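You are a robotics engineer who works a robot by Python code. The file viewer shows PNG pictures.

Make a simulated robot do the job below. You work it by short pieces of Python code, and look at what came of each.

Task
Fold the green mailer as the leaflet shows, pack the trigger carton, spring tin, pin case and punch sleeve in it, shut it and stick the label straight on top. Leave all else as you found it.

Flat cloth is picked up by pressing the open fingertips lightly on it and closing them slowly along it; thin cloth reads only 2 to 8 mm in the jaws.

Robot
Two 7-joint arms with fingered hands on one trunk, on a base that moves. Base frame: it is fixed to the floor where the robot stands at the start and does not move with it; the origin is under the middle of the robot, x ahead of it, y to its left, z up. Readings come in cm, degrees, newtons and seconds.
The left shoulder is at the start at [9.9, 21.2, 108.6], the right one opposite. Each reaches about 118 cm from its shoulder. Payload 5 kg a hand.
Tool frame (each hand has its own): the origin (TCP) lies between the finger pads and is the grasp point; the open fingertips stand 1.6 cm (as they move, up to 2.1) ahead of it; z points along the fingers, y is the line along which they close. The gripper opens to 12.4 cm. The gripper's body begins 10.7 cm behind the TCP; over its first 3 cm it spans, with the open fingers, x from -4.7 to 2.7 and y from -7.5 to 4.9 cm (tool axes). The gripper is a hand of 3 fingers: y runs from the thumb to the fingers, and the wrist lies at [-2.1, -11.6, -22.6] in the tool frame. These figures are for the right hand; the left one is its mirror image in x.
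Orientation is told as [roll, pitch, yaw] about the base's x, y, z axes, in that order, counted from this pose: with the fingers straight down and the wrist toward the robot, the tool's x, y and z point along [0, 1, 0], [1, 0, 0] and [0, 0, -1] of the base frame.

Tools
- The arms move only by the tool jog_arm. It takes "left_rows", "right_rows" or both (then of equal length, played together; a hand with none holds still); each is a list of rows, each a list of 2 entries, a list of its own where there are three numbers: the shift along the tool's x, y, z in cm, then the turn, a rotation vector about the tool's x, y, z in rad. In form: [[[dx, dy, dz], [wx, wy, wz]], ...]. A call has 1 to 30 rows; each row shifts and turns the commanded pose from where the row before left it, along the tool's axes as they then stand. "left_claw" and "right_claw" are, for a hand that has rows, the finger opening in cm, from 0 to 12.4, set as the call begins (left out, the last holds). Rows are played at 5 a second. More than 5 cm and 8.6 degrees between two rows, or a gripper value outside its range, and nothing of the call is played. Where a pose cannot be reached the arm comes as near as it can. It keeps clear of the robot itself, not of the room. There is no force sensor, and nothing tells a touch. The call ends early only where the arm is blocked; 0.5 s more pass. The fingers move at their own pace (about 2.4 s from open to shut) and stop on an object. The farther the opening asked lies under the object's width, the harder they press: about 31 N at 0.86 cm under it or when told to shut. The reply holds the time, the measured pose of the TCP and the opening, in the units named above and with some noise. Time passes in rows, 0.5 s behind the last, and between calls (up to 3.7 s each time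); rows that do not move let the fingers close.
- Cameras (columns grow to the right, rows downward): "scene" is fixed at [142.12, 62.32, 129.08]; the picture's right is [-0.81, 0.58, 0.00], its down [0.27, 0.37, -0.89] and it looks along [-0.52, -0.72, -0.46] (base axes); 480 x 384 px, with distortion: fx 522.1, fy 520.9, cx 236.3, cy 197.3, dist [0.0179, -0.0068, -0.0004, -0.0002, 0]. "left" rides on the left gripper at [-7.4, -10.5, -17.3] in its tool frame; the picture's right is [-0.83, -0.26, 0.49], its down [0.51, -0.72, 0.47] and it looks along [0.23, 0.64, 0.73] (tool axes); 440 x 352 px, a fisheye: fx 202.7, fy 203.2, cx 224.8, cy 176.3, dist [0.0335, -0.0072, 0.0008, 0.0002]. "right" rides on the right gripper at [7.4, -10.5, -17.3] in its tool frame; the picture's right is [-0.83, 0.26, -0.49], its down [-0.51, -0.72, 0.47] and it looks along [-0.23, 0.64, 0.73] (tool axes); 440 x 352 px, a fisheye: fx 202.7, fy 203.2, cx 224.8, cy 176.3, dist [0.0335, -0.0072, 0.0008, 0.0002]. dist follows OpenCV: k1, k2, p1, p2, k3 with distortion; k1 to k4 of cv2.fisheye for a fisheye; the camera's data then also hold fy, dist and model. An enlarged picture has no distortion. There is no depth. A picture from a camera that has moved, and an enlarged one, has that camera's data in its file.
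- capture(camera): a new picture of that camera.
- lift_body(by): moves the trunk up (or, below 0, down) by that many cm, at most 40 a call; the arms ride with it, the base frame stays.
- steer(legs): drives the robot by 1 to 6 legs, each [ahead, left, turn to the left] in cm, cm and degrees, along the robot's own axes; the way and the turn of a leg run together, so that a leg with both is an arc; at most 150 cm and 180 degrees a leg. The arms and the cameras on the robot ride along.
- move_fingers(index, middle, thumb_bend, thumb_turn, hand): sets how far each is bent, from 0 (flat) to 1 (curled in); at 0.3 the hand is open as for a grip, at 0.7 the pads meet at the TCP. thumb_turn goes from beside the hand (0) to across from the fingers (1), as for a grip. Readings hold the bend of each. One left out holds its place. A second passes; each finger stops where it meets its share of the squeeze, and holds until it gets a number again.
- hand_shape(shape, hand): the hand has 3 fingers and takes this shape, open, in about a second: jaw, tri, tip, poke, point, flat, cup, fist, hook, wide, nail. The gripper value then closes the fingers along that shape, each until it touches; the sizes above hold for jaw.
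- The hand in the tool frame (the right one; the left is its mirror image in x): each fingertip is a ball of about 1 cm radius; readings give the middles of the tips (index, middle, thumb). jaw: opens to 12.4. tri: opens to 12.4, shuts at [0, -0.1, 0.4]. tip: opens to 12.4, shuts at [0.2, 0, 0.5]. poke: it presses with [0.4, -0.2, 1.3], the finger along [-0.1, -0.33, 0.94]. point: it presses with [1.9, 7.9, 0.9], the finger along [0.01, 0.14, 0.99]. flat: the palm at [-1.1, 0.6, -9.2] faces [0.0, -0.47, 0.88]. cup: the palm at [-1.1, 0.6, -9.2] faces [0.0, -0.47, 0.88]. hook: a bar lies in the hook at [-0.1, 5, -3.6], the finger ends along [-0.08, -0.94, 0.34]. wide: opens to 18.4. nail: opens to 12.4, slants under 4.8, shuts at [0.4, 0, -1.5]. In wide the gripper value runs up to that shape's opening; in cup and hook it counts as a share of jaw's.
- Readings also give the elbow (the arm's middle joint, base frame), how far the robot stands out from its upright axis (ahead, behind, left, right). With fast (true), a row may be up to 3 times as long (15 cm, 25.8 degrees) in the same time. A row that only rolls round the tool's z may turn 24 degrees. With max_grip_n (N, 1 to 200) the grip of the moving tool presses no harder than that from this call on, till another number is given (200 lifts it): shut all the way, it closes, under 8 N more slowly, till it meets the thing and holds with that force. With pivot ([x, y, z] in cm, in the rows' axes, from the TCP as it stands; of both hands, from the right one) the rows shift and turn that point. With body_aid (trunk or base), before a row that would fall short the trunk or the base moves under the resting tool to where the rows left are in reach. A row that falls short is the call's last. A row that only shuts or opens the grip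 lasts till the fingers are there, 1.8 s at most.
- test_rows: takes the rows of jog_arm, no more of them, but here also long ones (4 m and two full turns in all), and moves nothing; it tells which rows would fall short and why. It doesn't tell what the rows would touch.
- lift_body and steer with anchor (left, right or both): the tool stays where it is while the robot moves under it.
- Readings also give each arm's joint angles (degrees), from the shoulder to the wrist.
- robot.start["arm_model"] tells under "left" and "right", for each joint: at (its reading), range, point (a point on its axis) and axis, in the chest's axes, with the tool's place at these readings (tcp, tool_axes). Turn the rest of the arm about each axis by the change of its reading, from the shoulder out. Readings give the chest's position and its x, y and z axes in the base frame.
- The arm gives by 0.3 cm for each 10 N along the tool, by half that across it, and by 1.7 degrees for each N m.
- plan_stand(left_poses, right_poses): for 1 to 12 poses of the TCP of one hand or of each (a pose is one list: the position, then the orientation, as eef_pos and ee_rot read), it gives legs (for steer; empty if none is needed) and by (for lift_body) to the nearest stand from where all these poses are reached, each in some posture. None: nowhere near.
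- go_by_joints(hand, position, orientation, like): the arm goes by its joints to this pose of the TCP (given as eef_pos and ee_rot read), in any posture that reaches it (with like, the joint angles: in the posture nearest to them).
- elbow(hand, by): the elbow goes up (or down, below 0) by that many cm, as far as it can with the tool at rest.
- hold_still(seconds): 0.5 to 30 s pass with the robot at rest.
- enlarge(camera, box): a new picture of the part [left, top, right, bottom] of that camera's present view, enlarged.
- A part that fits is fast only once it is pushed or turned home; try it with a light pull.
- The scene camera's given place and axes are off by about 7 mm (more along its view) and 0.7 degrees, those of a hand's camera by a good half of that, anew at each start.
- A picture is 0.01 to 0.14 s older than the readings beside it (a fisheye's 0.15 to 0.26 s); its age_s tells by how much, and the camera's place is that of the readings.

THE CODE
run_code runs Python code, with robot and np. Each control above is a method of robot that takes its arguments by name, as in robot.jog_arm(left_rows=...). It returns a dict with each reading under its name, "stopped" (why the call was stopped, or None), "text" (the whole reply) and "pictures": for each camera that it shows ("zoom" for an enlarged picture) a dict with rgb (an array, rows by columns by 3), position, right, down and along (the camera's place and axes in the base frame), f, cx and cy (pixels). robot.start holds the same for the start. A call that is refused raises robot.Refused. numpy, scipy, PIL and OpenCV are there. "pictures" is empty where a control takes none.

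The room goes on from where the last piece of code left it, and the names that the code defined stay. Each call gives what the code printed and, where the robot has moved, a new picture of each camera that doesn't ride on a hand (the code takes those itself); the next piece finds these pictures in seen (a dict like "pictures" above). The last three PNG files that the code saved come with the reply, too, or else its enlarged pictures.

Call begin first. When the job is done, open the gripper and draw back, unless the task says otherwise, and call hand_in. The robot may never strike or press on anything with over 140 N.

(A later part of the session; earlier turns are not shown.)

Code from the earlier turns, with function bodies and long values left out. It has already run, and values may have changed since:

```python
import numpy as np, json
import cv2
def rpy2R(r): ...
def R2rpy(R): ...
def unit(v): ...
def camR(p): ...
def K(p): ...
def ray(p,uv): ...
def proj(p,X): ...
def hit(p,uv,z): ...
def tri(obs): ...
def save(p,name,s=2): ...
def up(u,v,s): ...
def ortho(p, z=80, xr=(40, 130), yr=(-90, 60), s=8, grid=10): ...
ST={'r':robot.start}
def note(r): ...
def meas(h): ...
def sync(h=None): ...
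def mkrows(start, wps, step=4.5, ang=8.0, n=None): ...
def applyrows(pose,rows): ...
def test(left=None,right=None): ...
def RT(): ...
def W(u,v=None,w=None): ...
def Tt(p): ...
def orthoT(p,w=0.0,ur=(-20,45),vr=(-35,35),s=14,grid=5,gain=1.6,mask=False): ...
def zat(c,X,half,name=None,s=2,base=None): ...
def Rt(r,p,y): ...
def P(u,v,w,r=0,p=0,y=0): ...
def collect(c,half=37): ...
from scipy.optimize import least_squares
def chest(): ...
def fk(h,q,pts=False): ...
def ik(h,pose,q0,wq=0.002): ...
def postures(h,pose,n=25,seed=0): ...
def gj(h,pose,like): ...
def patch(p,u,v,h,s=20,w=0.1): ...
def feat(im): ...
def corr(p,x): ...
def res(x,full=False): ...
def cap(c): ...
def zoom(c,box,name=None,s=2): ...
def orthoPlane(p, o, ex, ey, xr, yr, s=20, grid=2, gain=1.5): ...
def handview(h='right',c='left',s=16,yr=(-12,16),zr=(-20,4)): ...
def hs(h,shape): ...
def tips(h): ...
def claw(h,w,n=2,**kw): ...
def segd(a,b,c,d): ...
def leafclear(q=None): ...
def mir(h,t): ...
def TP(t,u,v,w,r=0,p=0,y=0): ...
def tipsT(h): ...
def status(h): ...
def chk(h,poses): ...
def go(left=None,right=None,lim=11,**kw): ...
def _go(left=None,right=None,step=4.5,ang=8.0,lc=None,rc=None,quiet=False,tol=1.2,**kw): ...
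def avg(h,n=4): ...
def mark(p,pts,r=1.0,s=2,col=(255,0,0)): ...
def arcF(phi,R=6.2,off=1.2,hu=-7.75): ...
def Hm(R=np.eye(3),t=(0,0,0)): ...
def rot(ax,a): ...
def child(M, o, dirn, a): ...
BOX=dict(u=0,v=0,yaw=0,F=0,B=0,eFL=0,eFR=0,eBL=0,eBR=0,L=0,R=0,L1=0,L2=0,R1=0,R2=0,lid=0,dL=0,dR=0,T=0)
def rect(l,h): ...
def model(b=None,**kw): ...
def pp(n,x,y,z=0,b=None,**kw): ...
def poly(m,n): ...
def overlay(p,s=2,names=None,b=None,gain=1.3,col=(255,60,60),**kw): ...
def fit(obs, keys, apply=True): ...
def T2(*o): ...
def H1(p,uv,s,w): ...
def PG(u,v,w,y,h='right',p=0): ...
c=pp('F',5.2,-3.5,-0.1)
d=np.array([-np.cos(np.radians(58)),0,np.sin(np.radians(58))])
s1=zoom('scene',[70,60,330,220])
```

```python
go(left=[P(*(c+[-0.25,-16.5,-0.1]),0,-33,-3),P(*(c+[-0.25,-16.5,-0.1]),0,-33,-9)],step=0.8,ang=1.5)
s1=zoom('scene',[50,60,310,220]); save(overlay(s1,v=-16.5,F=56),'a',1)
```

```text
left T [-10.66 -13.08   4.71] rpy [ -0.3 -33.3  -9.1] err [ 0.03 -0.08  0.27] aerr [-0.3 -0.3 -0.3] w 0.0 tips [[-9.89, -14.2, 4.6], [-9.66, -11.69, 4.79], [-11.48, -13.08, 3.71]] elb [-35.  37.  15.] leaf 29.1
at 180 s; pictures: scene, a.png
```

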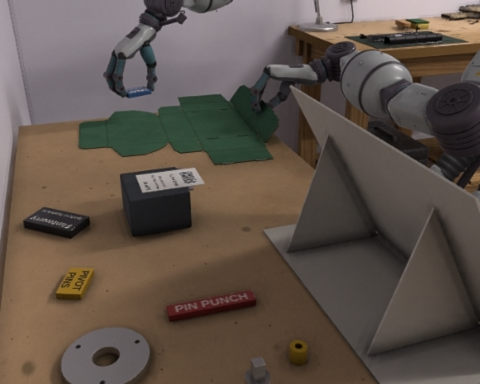

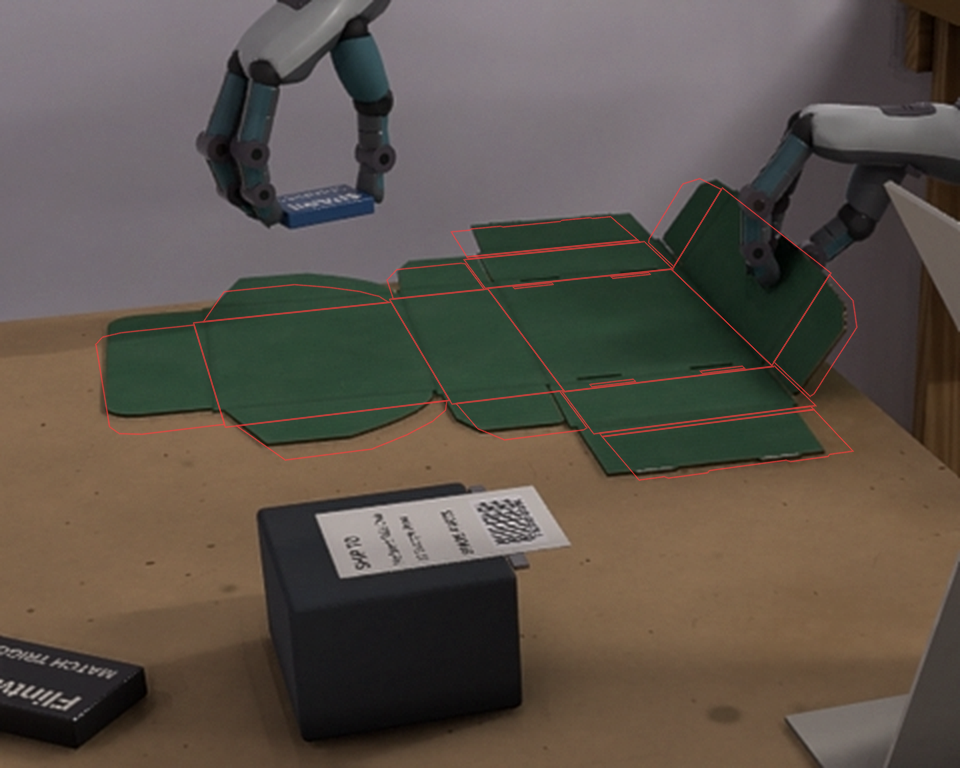

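```python
go(left=P(*(c+[-0.25,-16.5,-0.3]),0,-33,-5),step=1)
claw('left',4,4)
go(left=[P(*(c+[-0.25,-16.5,-0.3]+7*d),0,-33,-5),P(-14,5,18,0,-20,-10),P(-16,28,20,0,-5,-30)])
go(right=[PG(16,0,8,30),PG(14,17,6,40)],step=3,ang=5)
go(right=PG(14,17,1.45,40),step=0.8)
claw('right',9.2,5,max_grip_n=200)
go(right=[PG(14,17,8,40),P(5,-20,18,0,0,30),P(-4,-42,20,0,5,30)],step=3.5)
s1=zoom('scene',[50,60,310,220]); save(s1,'a',2)
R5=cap('right'); save(R5,'b')
```

```text
left T [-10.69 -13.07   4.59] rpy [ -0.1 -33.1  -5.2] err [-0.   -0.07  0.35] aerr [-0.1 -0.1 -0.3] w 0.0 tips [[-9.95, -14.14, 4.35], [-9.8, -11.61, 4.67], [-11.52, -13.13, 3.59]] elb [-34.  36.  14.] leaf 28.9
left T [-15.9   28.01  20.22] rpy [  0.1  -5.3 -30.2] err [0.1  0.01 0.22] aerr [-0.1 -0.3 -0.2] w 4.19 tips [[-13.84, 25.88, 20.15], [-12.54, 27.79, 20.16], [-18.53, 29.55, 19.66]] elb [-58.  67.  39.] leaf 19.6
right T [13.79 17.03  6.18] rpy [-0.2  0.2 39.9] err [-0.05 -0.16  0.18] aerr [-0.3  0.  -0.1] w 6.57 tips [[16.4, 20.26, 5.64], [18.02, 18.44, 5.65], [10.28, 13.92, 5.77]] elb [-22. -25.  37.] 
right T [13.9  16.91  1.63] rpy [-0.1  0.  39.8] err [ 0.06 -0.28  0.18] aerr [-0.1 -0.1 -0.2] w 6.58 tips [[16.52, 20.14, 1.11], [18.13, 18.25, 1.13], [10.39, 13.8, 1.2]] elb [-23. -24.  34.] 
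right T [ -4.23 -42.02  20.21] rpy [-0.1  5.  30.1] err [-0.23 -0.02  0.21] aerr [-0.1 -0.   0.1] w 9.23 tips [[0.12, -38.54, 19.19], [1.24, -40.67, 19.18], [-9.24, -44.89, 20.33]] elb [-52. -66.  44.]
at 199 s; pictures: scene, a.png, b.png
```

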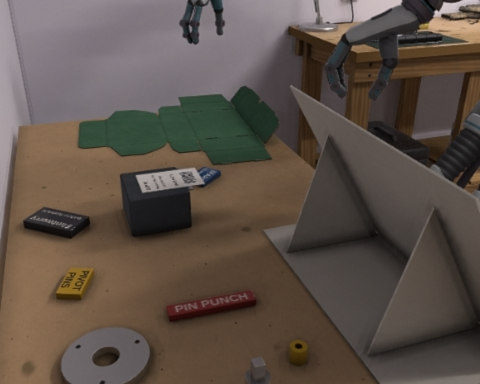

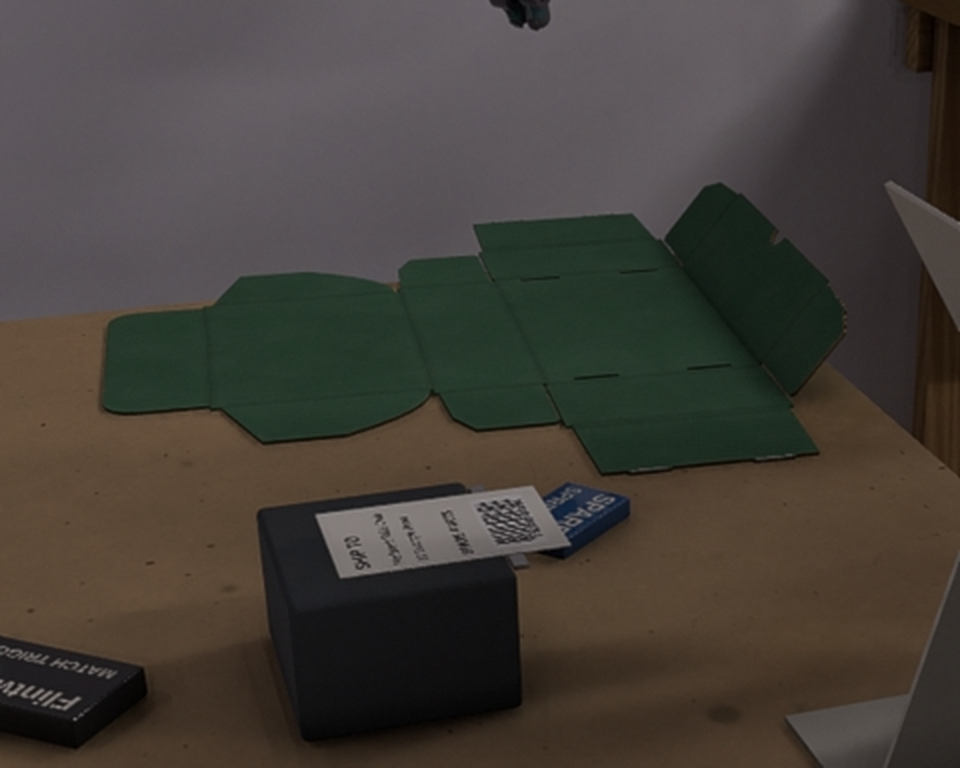

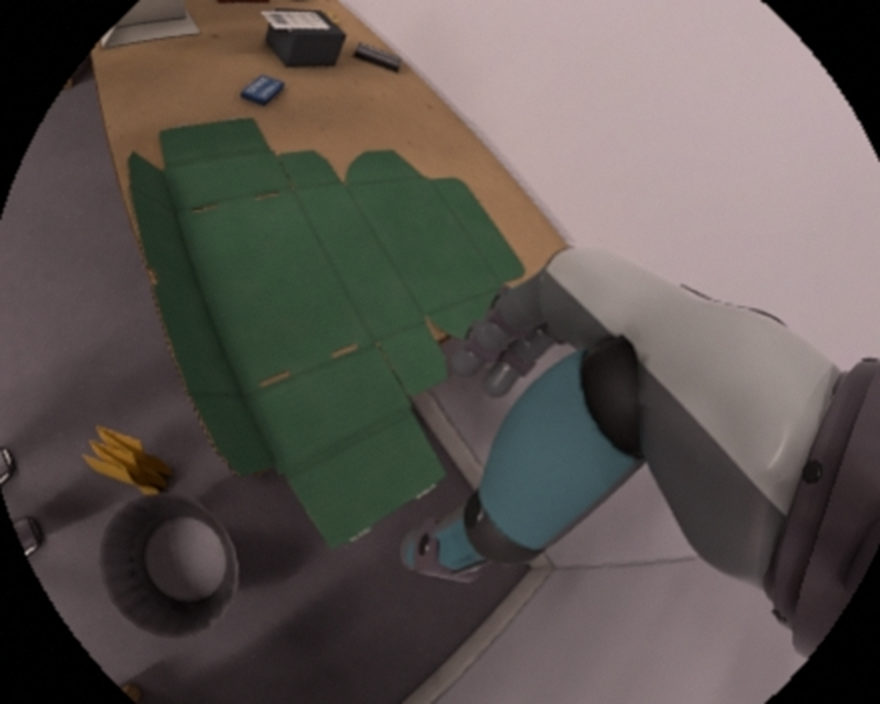

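```python
BOX.update(v=-16.5,F=56)
SL={'BL':(4.11,11.475),'FL':(-4.11,11.475),'BR':(4.11,-11.475),'FR':(-4.11,-11.475)}
fit([(s1,(597,377),2,'base',SL['BL']),(s1,(709,367),2,'base',SL['FL']),(s1,(540,278),2,'base',SL['BR']),(s1,(638,271),2,'base',SL['FR']),
     (R5,(344,351),2,'base',SL['BR']),(R5,(275,379),2,'base',SL['FR']),(R5,(266,196),2,'base',SL['BL']),(R5,(205,208),2,'base',SL['FL']),(s1,(265,441),2,'dL',(6.85,-12.2))],['u','v','yaw'])
save(overlay(s1),'a',1)
save(orthoT([R5,zat('right',W(12,-33,0),45,base=R5),zat('right',W(-5,-33,0),45,base=R5)],0,(-20,42),(-50,5),14),'b',1)
```

```text
{'u': np.float64(-0.12), 'v': np.float64(-17.66), 'yaw': np.float64(-4.21)} [ 0.8 -0.4  0.8 -0.4  0.8  0.2  1.1 -0.2  1.4 -0.4  1.  -0.2  1.  -0.1  0.2  0.4 -0.9  0.8]
at 199 s; pictures: a.png, b.png
```

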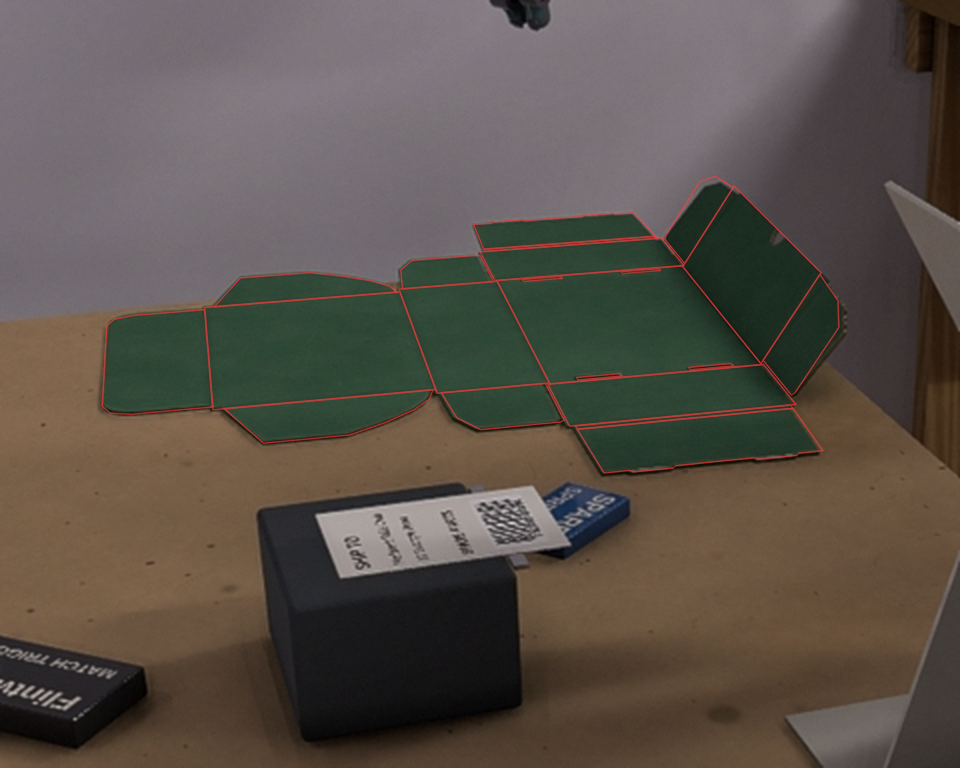

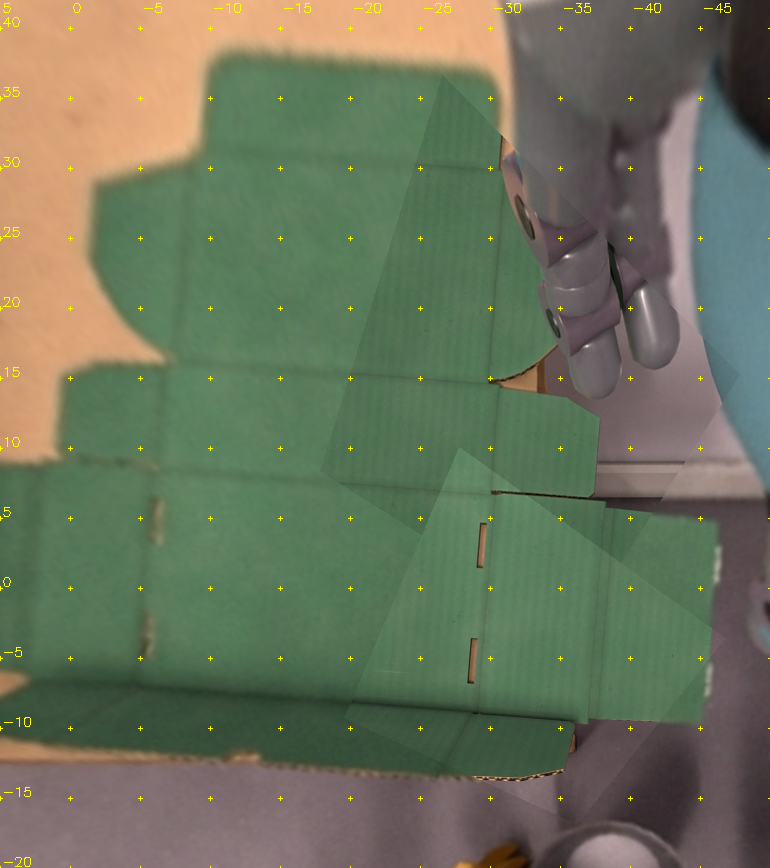

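```python
def B2T(u,v,w): return rot([0,0,1],BOX['yaw'])@np.array([u,v,w],float)+[BOX['u'],BOX['v'],0]
def T2B(p): return (np.array(p,float)-[BOX['u'],BOX['v'],0])@rot([0,0,1],BOX['yaw'])
def PB(t,u,v,w,r=0,p=0,y=0): return TP(t,*B2T(u,v,w),r,p,y+BOX['yaw'])
O3=[0,0,0]
IX=np.array([1.64,11.89,-3.02])
def aspose(ps): return [list(map(float,ps[0])),list(map(float,R2rpy(ps[1])))]
rp=[PB(IX,23,-22,-2.5,0,-22,80),PB(IX,23,-16,-2,0,-22,80),PB(IX,9,-10,15,0,-15,85),PB(IX,5,-9,6,0,0,90)]
lp=[PB(O3,-3,0,1.5,15,-1.6,-90)]
for f in (lambda q:aspose(q),lambda q:sum(aspose(q),[])):
    try:
        r=robot.plan_stand(left_poses=[f(q) for q in lp],right_poses=[f(q) for q in rp]); print(r['text']); break
    except Exception as e: print(e)
print([Tt(q[0]+q[1]@[-2.1,-11.6,-22.6]) for q in rp], Tt(fk('right',ST['r']['right_joint angles'],True)[2][1]))
save(cap('left'),'a')
```

```text
a pose must be a list of 6 entries
legs: [[15.0, -7.5, 0.0]]
by: -40.0
[array([ 17.68, -70.43,   6.85]), array([ 18.12, -64.44,   7.35]), array([  7.37, -56.29,  27.83]), array([  6.21, -50.7 ,  25.58])] [-69.98 -21.33  43.04]
at 199 s; pictures: scene, a.png
```

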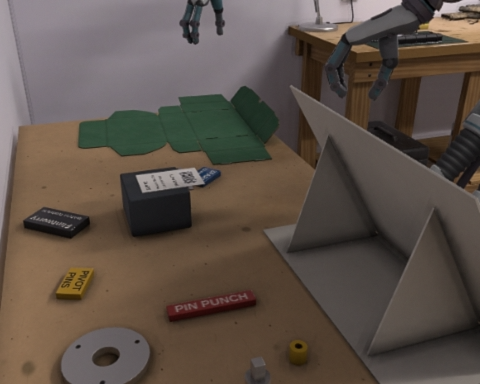

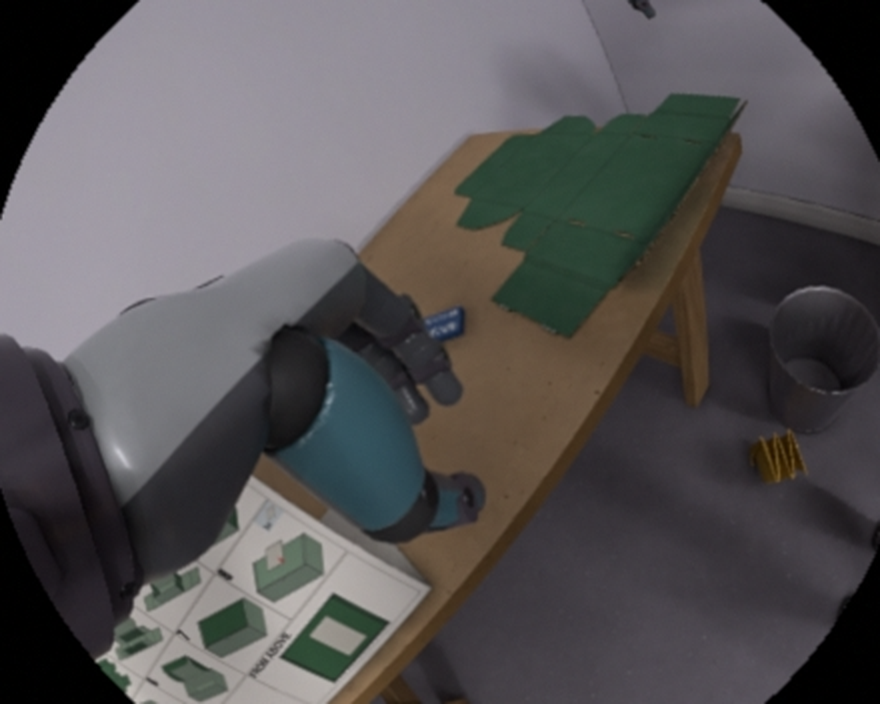

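```python
go(right=[P(-15,-50,25,0,20,0),P(-25,-55,25,0,40,-20)])
R6=cap('right'); save(R6,'a'); s1=zoom('scene',[280,0,480,160],'b'); print(ST['r']['right_joint angles'])
```

```text
right T [-25.24 -55.11  25.39] rpy [  0.   39.7 -20.4] err [-0.24 -0.11  0.39] aerr [-0.1 -0.3 -0.4] w 9.23 tips [[-21.24, -55.72, 21.42], [-22.17, -57.93, 21.46], [-29.61, -53.45, 28.78]] elb [-64. -69.  44.] 
[126.1, 86.8, -90.8, 104.2, 94.1, -99.5, 38.4]
at 201 s; pictures: scene, a.png, b.png
```

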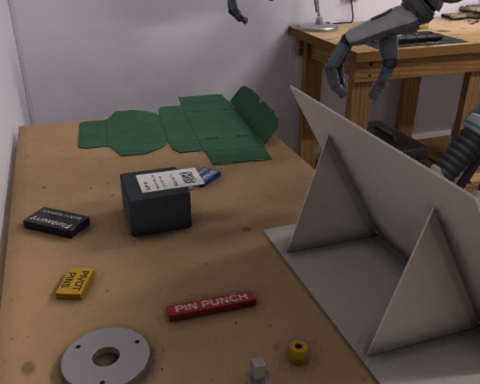

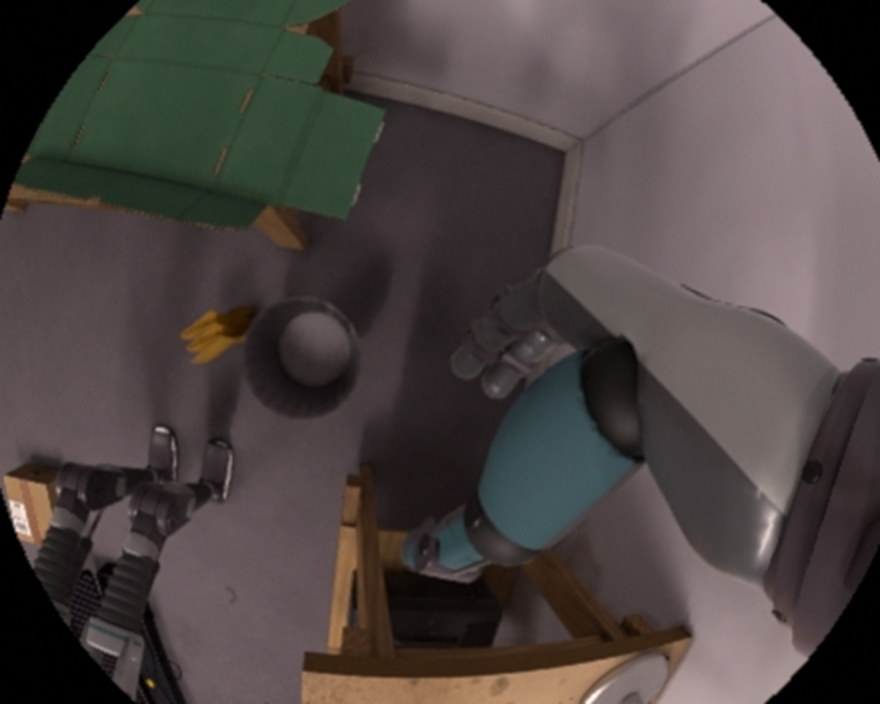

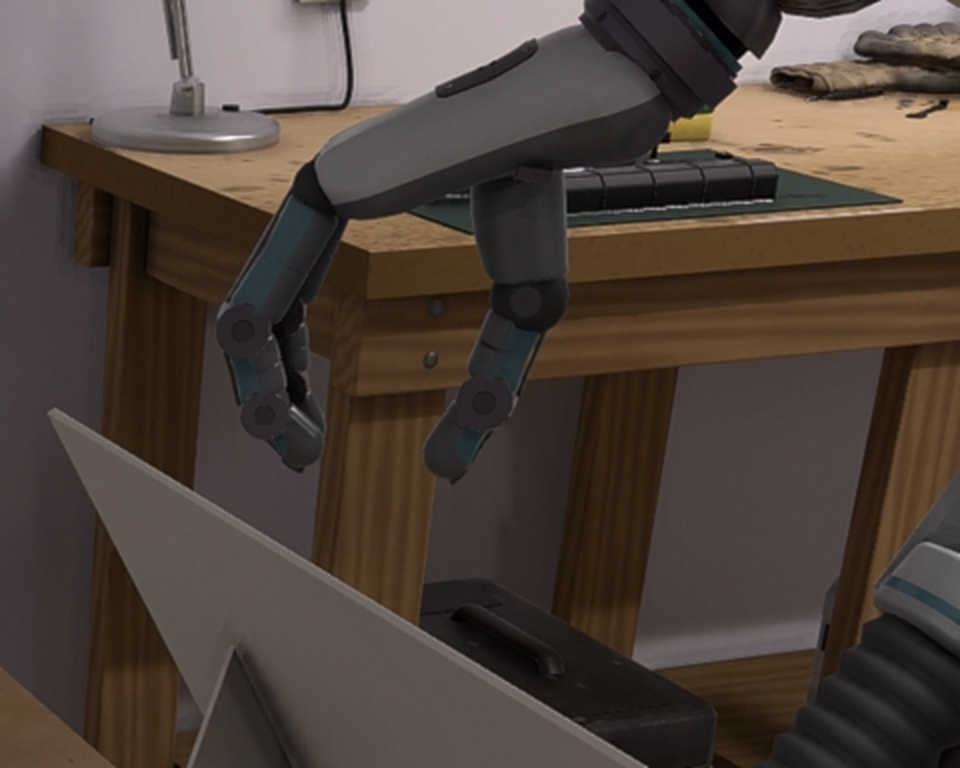

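```python
T2((R6,(303,671),2),(s1,(370,252),2)); T2((R6,(692,637),2),(s1,(42,125),2))
for n,uv,w in [('toeL',(163,426),-78),('toeR',(222,440),-78),('heelR',(215,502),-78),('bin c',(316,348),-80),('bin rim near',(300,416),-50),('bin rim left',(245,360),-50),('yel',(235,320),-80),('yel tip',(195,362),-62),('benchleg',(365,465),-80),('box',(40,470),-70)]:
    print(n,H1(R6,uv,2,w))
```

```text
[-60.38 -47.12   9.95] [0.28, 0.28]
[ -60.28 -107.21    9.82] [0.54, 0.54]
toeL [-65.46  10.83 -78.  ]
toeR [-65.66 -10.5  -78.  ]
heelR [-88.04  -9.03 -78.  ]
bin c [-31.75 -36.45 -80.  ]
bin rim near [-45.51 -38.04 -50.  ]
bin rim left [-34.67 -22.89 -50.  ]
yel [-27.82  -9.54 -80.  ]
yel tip [-39.7  -5.3 -62. ]
benchleg [-66.34 -57.43 -80.  ]
box [-91.29  60.53 -70.  ]
at 201 s; pictures: none, as the robot has not moved
```

```python
go(right=[P(-12,-48,24,0,15,15),P(-2,-42,22,0,0,40)],left=P(-16,22,24,0,0,-50))
r=note(robot.steer(legs=[[9,-12,0]])); sync(); print(Tt(list(r['robot x, y, heading'][:2])+[80]),r['robot x, y, heading'])
r=note(robot.lift_body(by=-8)); sync()
status('left');status('right'); print(Tt(fk('right',ST['r']['right_joint angles'],True)[2][1]))
rp=[PB(IX,21,-26,8,0,-15,70),PB(IX,21,-22,-2.5,0,-22,75),PB(IX,21,-16,-2,0,-22,75),PB(IX,9,-10,15,0,-15,85),PB(IX,5,-9,6,0,0,90)]
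chk('right',rp); chk('left',lp)
```

```text
left T [-16.01  21.97  24.18] rpy [  0.1   0.1 -50.2] err [-0.01 -0.03  0.18] aerr [ 0.1 -0.  -0.2] w 4.19 tips [[-14.82, 19.28, 23.84], [-12.94, 20.62, 23.84], [-17.98, 24.34, 23.91]] elb [-51.  64.  37.] leaf 25.5
right T [ -2.16 -42.17  22.28] rpy [-0.2  0.4 39.8] err [-0.16 -0.17  0.28] aerr [-0.4  0.2 -0.2] w 9.23 tips [[1.6, -37.97, 21.71], [3.06, -39.88, 21.69], [-6.6, -45.84, 21.94]] elb [-51. -66.  44.] 
[-68.42 -12.     0.  ] [0.64, -28.19, -17.2]
left T [-6.93 10.12 16.28] rpy [  0.    0.1 -50.1] err [0. 0. 0.] aerr [0. 0. 0.] w 4.19 tips [[-5.73, 7.43, 15.95], [-3.86, 8.78, 15.93], [-8.9, 12.49, 16.01]] elb [-40.  50.  21.] leaf 27.7
right T [  6.86 -53.94  14.36] rpy [-0.2 -0.2 39.9] err [0. 0. 0.] aerr [0. 0. 0.] w 9.23 tips [[10.61, -49.72, 13.85], [12.08, -51.63, 13.82], [2.43, -57.61, 13.96]] elb [-41. -76.  25.] 
[-59.69 -33.18  35.58]
right e 0.0 [ 82.  50. -33.  64. 105. -77. -69.] margin 38.0 elb [-33. -68.  17.] 
right e 0.0 [ 79.  40. -31.  50. 108. -77. -86.] margin 38.0 elb [-30. -62.  12.] 
right e 0.0 [ 77.  39. -32.  57. 107. -73. -80.] margin 42.0 elb [-31. -62.  10.] 
right e 0.0 [ 80.  50. -34.  88. 106. -79. -57.] margin 36.0 elb [-34. -68.  16.] 
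right e 0.0 [ 81.  50. -41.  92.  95. -83. -55.] margin 32.0 elb [-33. -68.  16.] 
left e 0.0 [ 83.  32. -56. 113.  69. -70. -34.] margin 31.0 elb [-26.  32.  10.] 21.3
at 208 s; pictures: scene
```

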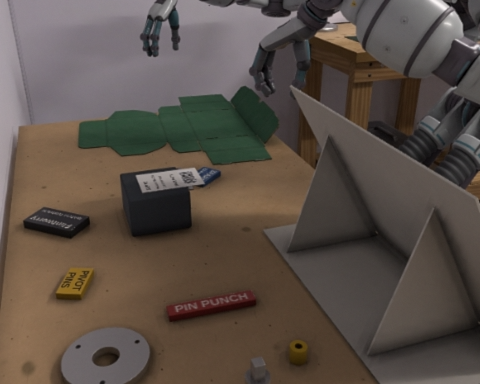

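```python
def mf(h,**kw):
    r=note(robot.move_fingers(hand=h,**kw)); return r
go(left=[PB(O3,-3,5,15,8,0,-75),PB(O3,-3,0,10,15,-1.6,-90)],lc=12.4)
go(left=PB(O3,-3,0,3,15,-1.6,-90),step=2)
go(left=PB(O3,-3,0,1.35,15,-1.6,-90),step=0.5)
mf('right',index=0,middle=0,thumb_bend=1,thumb_turn=0.9); note(robot.hold_still(seconds=1)); tips('right')
IX=np.array(ST['r']['right_fingertips'][0])
go(right=[PB(IX,21,-26,10,0,-15,70),PB(IX,21,-22.5,2,0,-22,75),PB(IX,21,-22.5,-2.3,0,-22,75)],step=2.5)
save(overlay(cap('right')),'a',1); save(overlay(zoom('scene',[50,20,310,220])),'b',1)
```

```text
left T [ -3.28 -17.32  10.01] rpy [ 15.3  -1.3 -94.3] err [-0.17  0.11  0.01] aerr [ 0.3 -0.3 -0.1] w 11.67 tips [[-4.54, -24.43, 9.55], [-2.21, -24.5, 10.1], [-2.71, -10.12, 9.71]] elb [-24.  31.  13.] leaf 20.8
left T [ -2.9  -17.4    2.96] rpy [ 15.2  -1.4 -94.2] err [ 0.21  0.03 -0.04] aerr [ 0.2 -0.2 -0. ] w 11.67 tips [[-4.15, -24.51, 2.51], [-1.81, -24.57, 3.06], [-2.34, -10.2, 2.65]] elb [-26.  32.  10.] leaf 21.2
left T [ -3.27 -17.38   1.6 ] rpy [ 15.2  -1.3 -94.1] err [-0.15  0.05  0.25] aerr [ 0.3 -0.2  0.1] w 11.66 tips [[-4.4, -24.44, 1.22], [-2.16, -24.55, 1.69], [-2.64, -10.09, 1.29]] elb [-26.  32.  10.] leaf 21.4
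right fingers 6.58 [0.0, 0.0, 1.0, 0.29] [[1.67, 12.12, -3.17], [-1.42, 13.08, -2.47], [3.5, 4.39, -4.51]]
right T [ 17.27 -51.71  -9.92] rpy [  0.1 -22.   71. ] err [-0.17 -0.03 -0.14] aerr [0.  0.1 0.2] w 6.81 tips [[19.04, -41.75, -2.4], [22.27, -41.58, -2.73], [13.25, -47.92, -2.49]] elb [-30. -63.  12.]
at 220 s; pictures: scene, a.png, b.png
```

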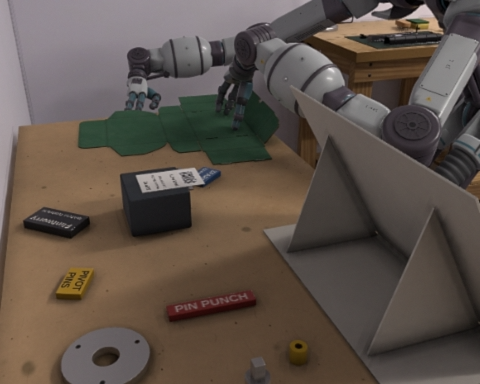

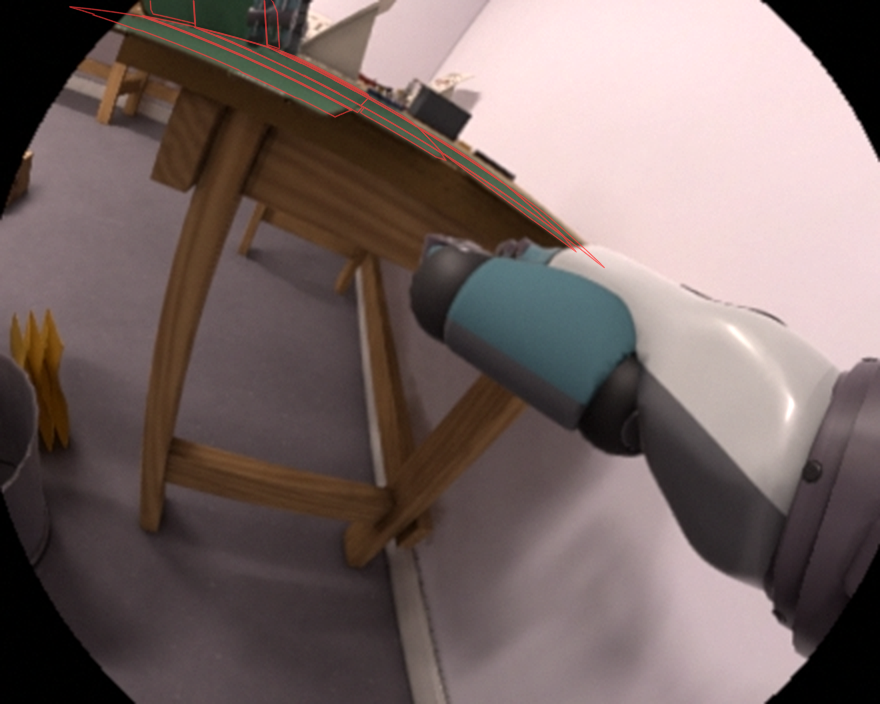

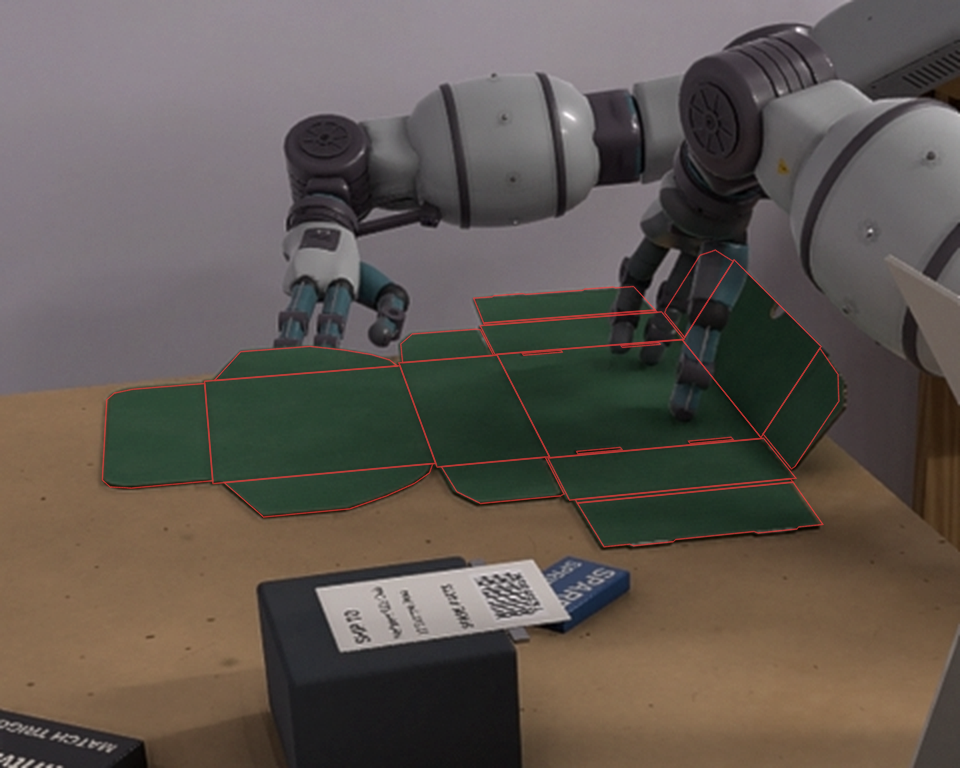

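```python
mf('right',thumb_bend=0.5); mf('right',thumb_turn=1.0); note(robot.hold_still(seconds=1)); mf('right',thumb_bend=1.0); note(robot.hold_still(seconds=1)); tips('right')
go(left=PB(O3,-3,0,1.0,15,-1.6,-90),step=0.5)
def arcB(phi,R,off=1.2):
    a=np.radians(phi); return 7.75+R*np.cos(a)+off*np.sin(a), 0.1+R*np.sin(a)-off*np.cos(a)
wp=[PB(IX,21,-16.0,-2.0,0,-22,75),PB(IX,21,-16.0,1.8,0,-22,75),PB(IX,21,-13.5,3.0,0,-22,75),PB(IX,20.5,-10.5,4.0,0,-22,78)]
u,w=arcB(30,13.5); wp.append(PB(IX,u,-9,w,0,-22,80))
go(right=wp,step=1.0)
BOX['B']=30
save(overlay(cap('right')),'a',1); save(overlay(zoom('scene',[50,20,310,220])),'b',1)
```

```text
right fingers 6.69 [0.0, 0.0, 1.0, 0.2] [[1.58, 12.08, -3.23], [-1.42, 13.08, -2.47], [4.45, 4.54, -5.09]]
left T [ -3.37 -17.4    1.83] rpy [ 15.4  -1.8 -94.3] err [-0.26  0.03  0.83] aerr [-0.2 -0.4 -0.1] w 10.88 tips [[-4.45, -23.39, 1.3], [-2.3, -24.57, 1.99], [-2.9, -10.56, 1.49]] elb [-27.  32.   9.] leaf 21.4
right T [ 18.22 -38.21  -1.78] rpy [  0.5 -21.9  75.5] err [-0.13  0.05 -0.11] aerr [ 0.   0.5 -0.1] w 6.91 tips [[18.98, -28.04, 6.52], [22.43, -27.71, 5.38], [14.06, -34.67, 5.63]] elb [-28. -62.  13.]
at 236 s; pictures: scene, a.png, b.png
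```

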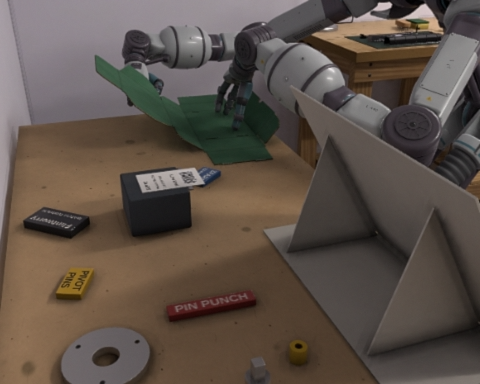

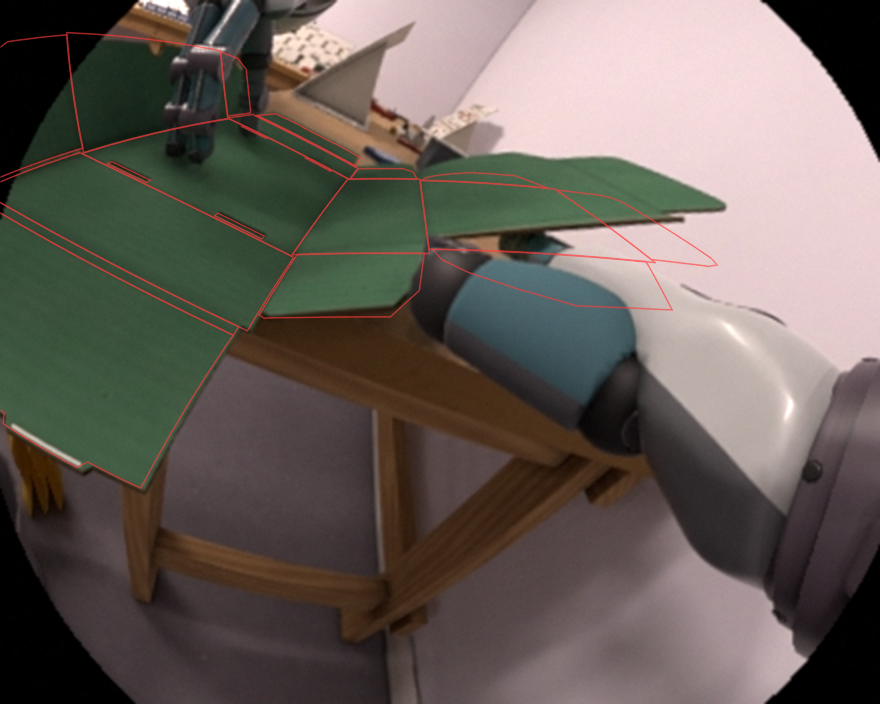

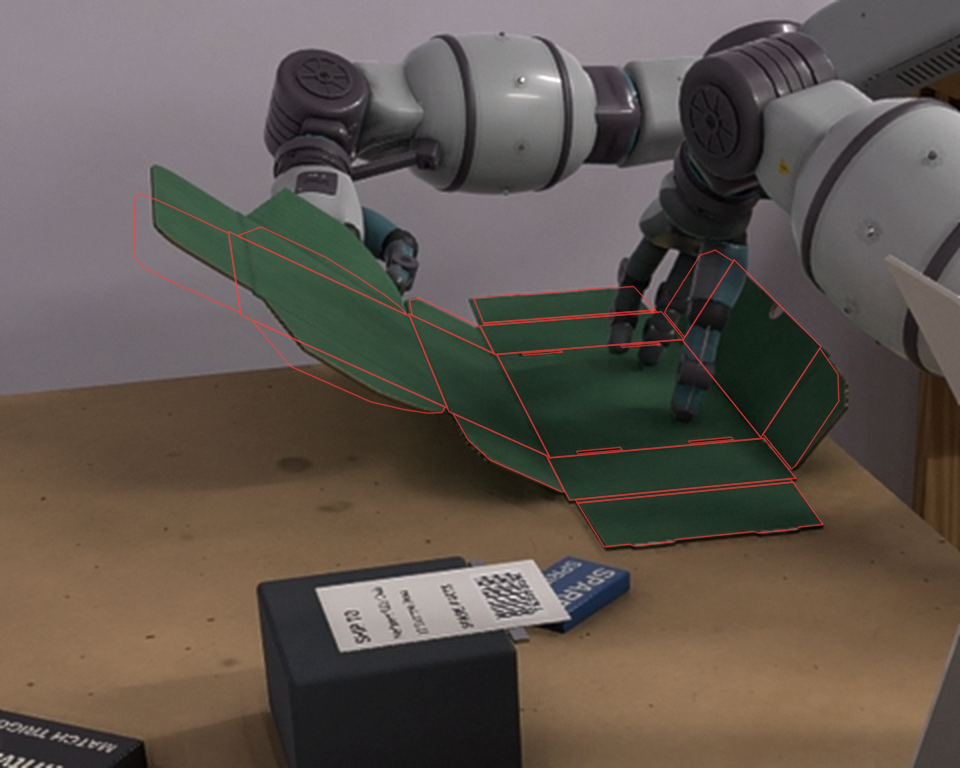

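```python
wp=[]
for phi in range(40,96,10):
    u,w=arcB(phi,12.5); wp.append(PB(IX,u,-10.0,w,0,-22,85))
go(right=wp,step=1.2)
s1=zoom('scene',[80,0,340,208])
wp=[]
for phi in range(80,39,-10):
    u,w=arcB(phi,12.5); wp.append(PB(IX,u,-10.0,w,0,-22,85))
go(right=wp,step=1.2)
note(robot.hold_still(seconds=1))
s2=zoom('scene',[80,0,340,208])
save(np.hstack([overlay(s1,1.4,B=85,lid=8),overlay(s2,1.4,B=50,lid=-3)]),'a',1)
```

```text
right T [  8.02 -38.34   5.1 ] rpy [  0.4 -22.1  80.6] err [-0.09  0.13 -0.02] aerr [ 0.2  0.3 -0.1] w 6.82 tips [[9.1, -28.9, 11.53], [11.27, -27.53, 12.3], [3.75, -35.3, 12.12]] elb [-35. -68.  14.] 
right T [ 17.13 -39.13  -0.34] rpy [  0.2 -22.2  80.9] err [-0.1   0.02 -0.08] aerr [0.2 0.2 0.2] w 6.7 tips [[17.08, -29.2, 6.94], [20.31, -28.32, 6.88], [12.59, -36.02, 7.13]] elb [-27. -62.  14.]
at 247 s; pictures: scene, a.png
```

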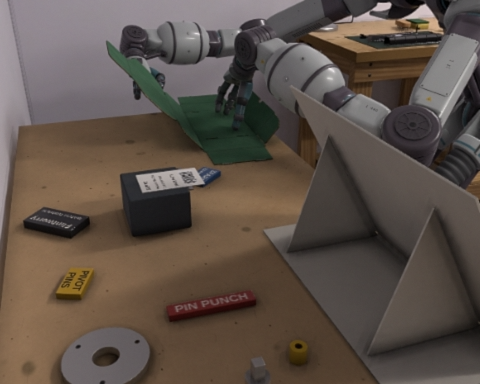

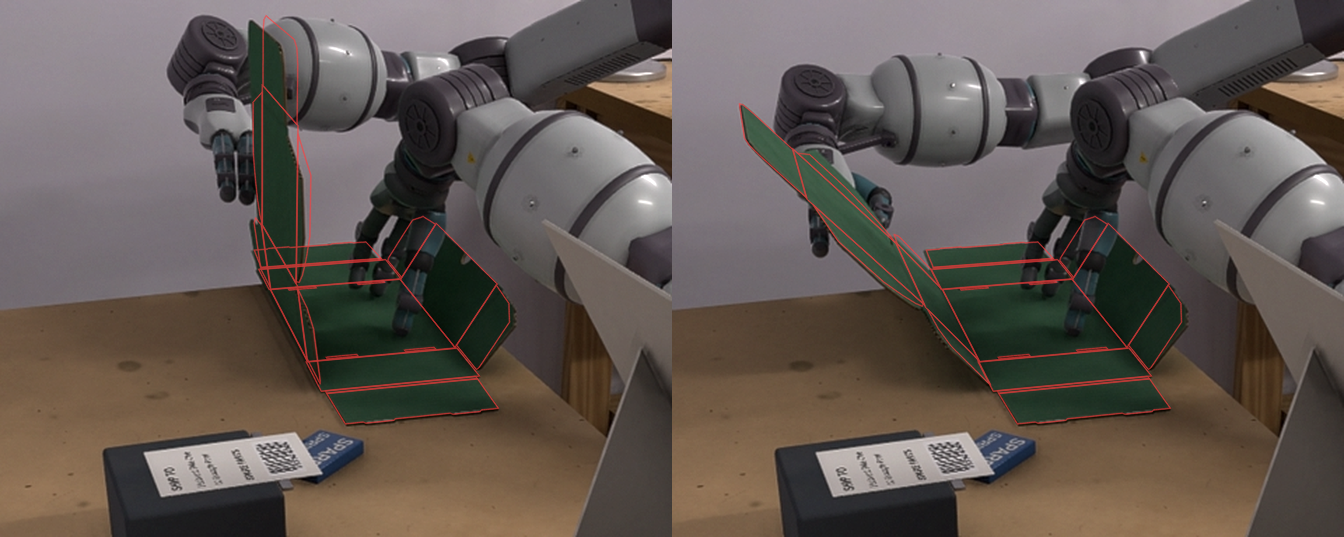

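```python
BOX.update(B=50,lid=-3)
go(left=PB(O3,-3,0,5,15,-1.6,-90),step=1.5)
go(left=[PB(O3,-2,8,10,8,0,-70),PB(O3,0,24.5,8,0,0,-10),PB(O3,0,24.5,3,0,-1,0)],lc=9.5)
go(left=PB(O3,0,24.5,1.1,0,-1,0),step=0.6); tips('left')
wp=[]
for phi in range(50,126,10):
    u,w=arcB(phi,12.5); wp.append(PB(IX,u,-10.0,w,0,-22,85))
u,w=arcB(125,12.5); wp.append(PB(IX,u,-10.0,w,0,-22,85))
go(right=wp,step=1.2)
s1=zoom('scene',[80,0,340,208]); save(overlay(s1,B=120,lid=10),'a',1); save(overlay(cap('left'),B=120,lid=10),'b',1)
```

```text
left T [ -3.22 -17.33   4.99] rpy [ 15.1  -1.7 -94. ] err [-0.1   0.1  -0.01] aerr [-0.1 -0.1  0.2] w 12.14 tips [[-4.49, -24.36, 4.59], [-2.1, -24.5, 5.13], [-2.64, -10.05, 4.56]] elb [-25.  32.  11.] leaf 20.9
left T [1.67 6.77 2.98] rpy [ 0.  -1.3 -4.3] err [-0.01 -0.01 -0.02] aerr [-0.  -0.3 -0.1] w 9.56 tips [[7.3, 5.46, 2.62], [7.53, 7.83, 2.53], [-4.14, 7.24, 2.5]] elb [-36.  43.  11.] leaf 24.4
left T [1.68 6.71 1.78] rpy [-0.1 -0.6 -4.3] err [-0.   -0.07  0.68] aerr [-0.1  0.4 -0.1] w 9.51 tips [[7.3, 5.4, 1.35], [7.45, 7.75, 1.47], [-4.24, 7.2, 1.36]] elb [-36.  42.  10.] leaf 24.3
left jaw 9.51 [0.4, 0.4, 0.39, 0.99] [[-0.88, 5.7, 0.49], [1.48, 5.67, 0.37], [0.05, -5.94, 0.36]]
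right T [  0.69 -38.03   3.54] rpy [  0.4 -22.3  80.5] err [-0.05 -0.1  -0.01] aerr [ 0.4  0.3 -0.2] w 7.12 tips [[1.53, -27.99, 11.36], [3.95, -27.25, 10.78], [-3.69, -34.99, 10.73]] elb [-41. -72.  14.]
at 261 s; pictures: scene, a.png, b.png
```

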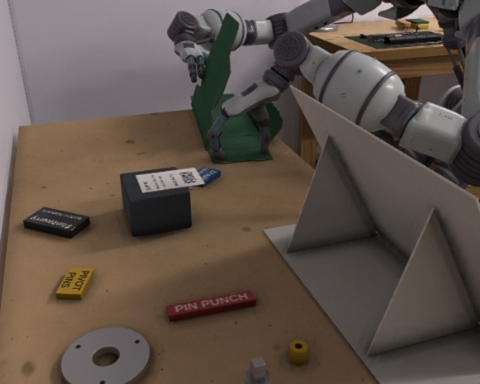

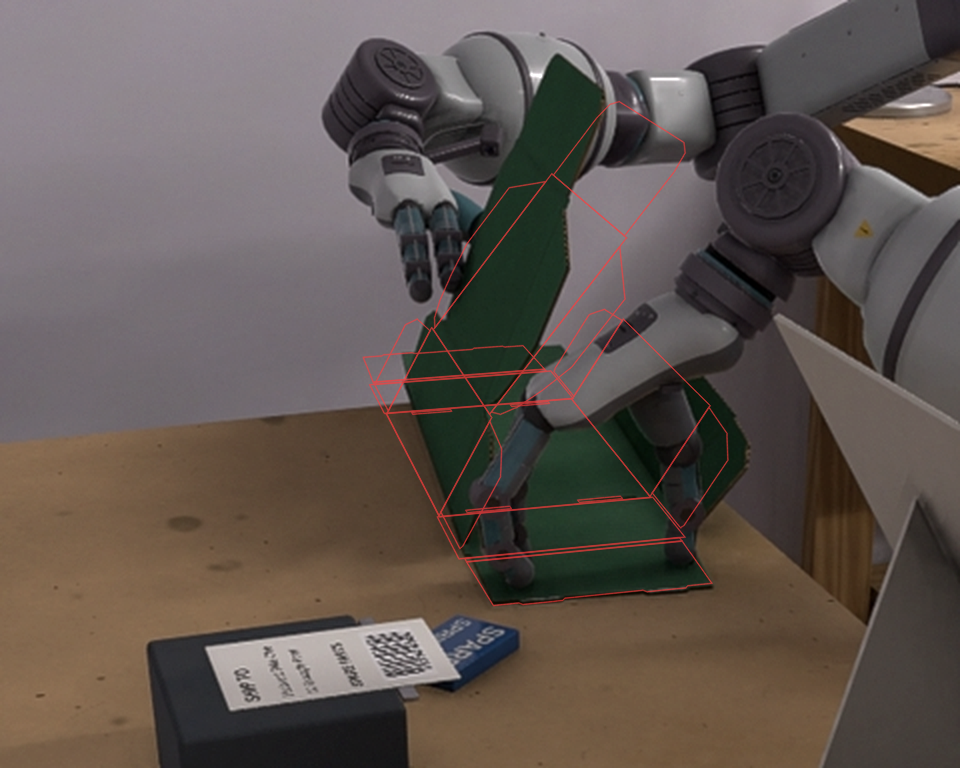

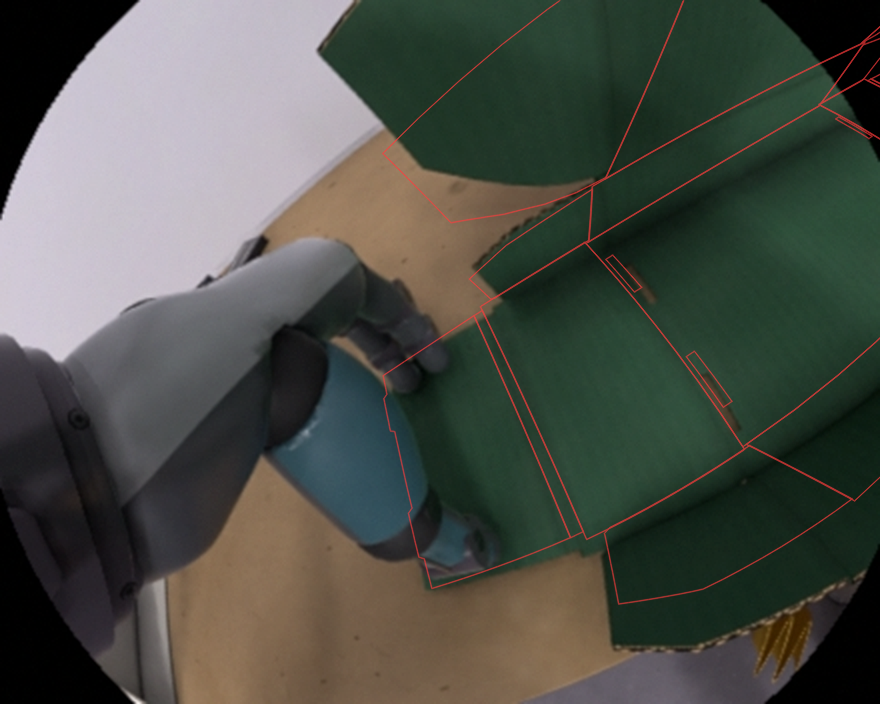

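```python
from scipy import ndimage
def gmask(p):
    a=cv2.GaussianBlur(p['rgb'].astype(np.float32),(0,0),0.8); r,g,b=a[...,0],a[...,1],a[...,2]
    return (g>1.18*r+1)&(g>1.1*b+0.5)
THK=0.2
def polyv(m,n,cam):
    M,pl=m[n]; side=(cam-M[:3,3])@M[:3,2]; z=0 if side>0 else -THK
    return np.array([(M@[x,y,z,1])[:3] for x,y in pl]),z
def autofit(pics,keys,it=5,apply=True,prior=None,sc0=6,skip=(),verbose=True):
    b=dict(BOX); S=[]
    for p in pics:
        g=gmask(p); S.append(ndimage.distance_transform_edt(~g)-ndimage.distance_transform_edt(g)+np.where(g,0.5,-0.5))
    x0=np.array([b[k] for k in keys],float); sg=np.array([(prior or {}).get(k,2 if k in('u','v') else 15) for k in keys])
    for k_ in range(it):
        m=model(b); sets=[]
        for p in pics:
            H,Wd=p['rgb'].shape[:2]; cam=Tt(p['position']); sil=np.zeros((H*2,Wd*2),np.uint8); cand=[]
            for n in m:
                if n.startswith('slot'): continue
                Q,z=polyv(m,n,cam); pl=np.array(m[n][1],float); L=[]
                for i in range(len(pl)):
                    a_,b_=pl[i],pl[(i+1)%len(pl)]; k=max(1,int(np.linalg.norm(b_-a_)/0.5))
                    L+=[a_+(b_-a_)*j/k for j in range(k)]
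                L=np.c_[np.array(L),np.full(len(L),z),np.ones(len(L))]
                uv=proj(p,W((L@m[n][0].T)[:,:3]))
                if np.abs(uv).max()>9000: continue
                cv2.fillPoly(sil,[np.round((uv*2+.5)*8).astype(np.int32)],1,8,3); cand.append((n,L,uv))
            sil=cv2.morphologyEx(sil,cv2.MORPH_CLOSE,np.ones((9,9),np.uint8)); D=ndimage.distance_transform_edt(sil)
            for n,L,uv in cand:
                if n in skip: continue
                ok=(uv[:,0]>3)&(uv[:,0]<Wd-4)&(uv[:,1]>3)&(uv[:,1]<H-4)
                if p.get('model')=='fisheye': ok&=np.hypot(uv[:,0]-224,uv[:,1]-176)<215
                ii=np.clip(np.round(uv*2+.5).astype(int),0,[Wd*2-1,H*2-1]); ok&=D[ii[:,1],ii[:,0]]<2.5
                if ok.any(): sets.append((pics.index(p) if False else [id(q) for q in pics].index(id(p)),n,L[ok]))
        def f(x):
            mm=model(b,**dict(zip(keys,x))); out=[]
            for i,n,L in sets:
                uv=np.atleast_2d(proj(pics[i],W((L@mm[n][0].T)[:,:3]))); out.append(ndimage.map_coordinates(S[i],uv.T[::-1],order=1,mode='nearest'))
            return np.r_[np.concatenate(out),(x-x0)/sg]
        r=least_squares(f,[b[k] for k in keys],loss='cauchy',f_scale=max(1.0,sc0/(1.8**k_)),diff_step=None,x_scale=sg,max_nfev=25)
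        b.update(zip(keys,map(float,r.x)))
    if verbose: print({k:round(b[k],2 if k in 'uv' else 1) for k in keys},'inl %.2f'%np.mean(np.abs(r.fun)<1.5))
    if apply: BOX.update(b)
    return b
BOX.update(B=113,lid=6,yaw=-7.5,u=-1.3)
L5=cap('left');R5=cap('right')
autofit([s1,L5,R5],['u','v','yaw','B','lid','F','dR'])
save(overlay(s1),'a',1); save(np.hstack([overlay(L5,1.5),overlay(R5,1.5)]),'b',1)
```

```text
{'u': -2.01, 'v': -17.62, 'yaw': -8.2, 'B': 111.1, 'lid': 1.1, 'F': 48.8, 'dR': 7.3} inl 0.54
at 261 s; pictures: a.png, b.png
```

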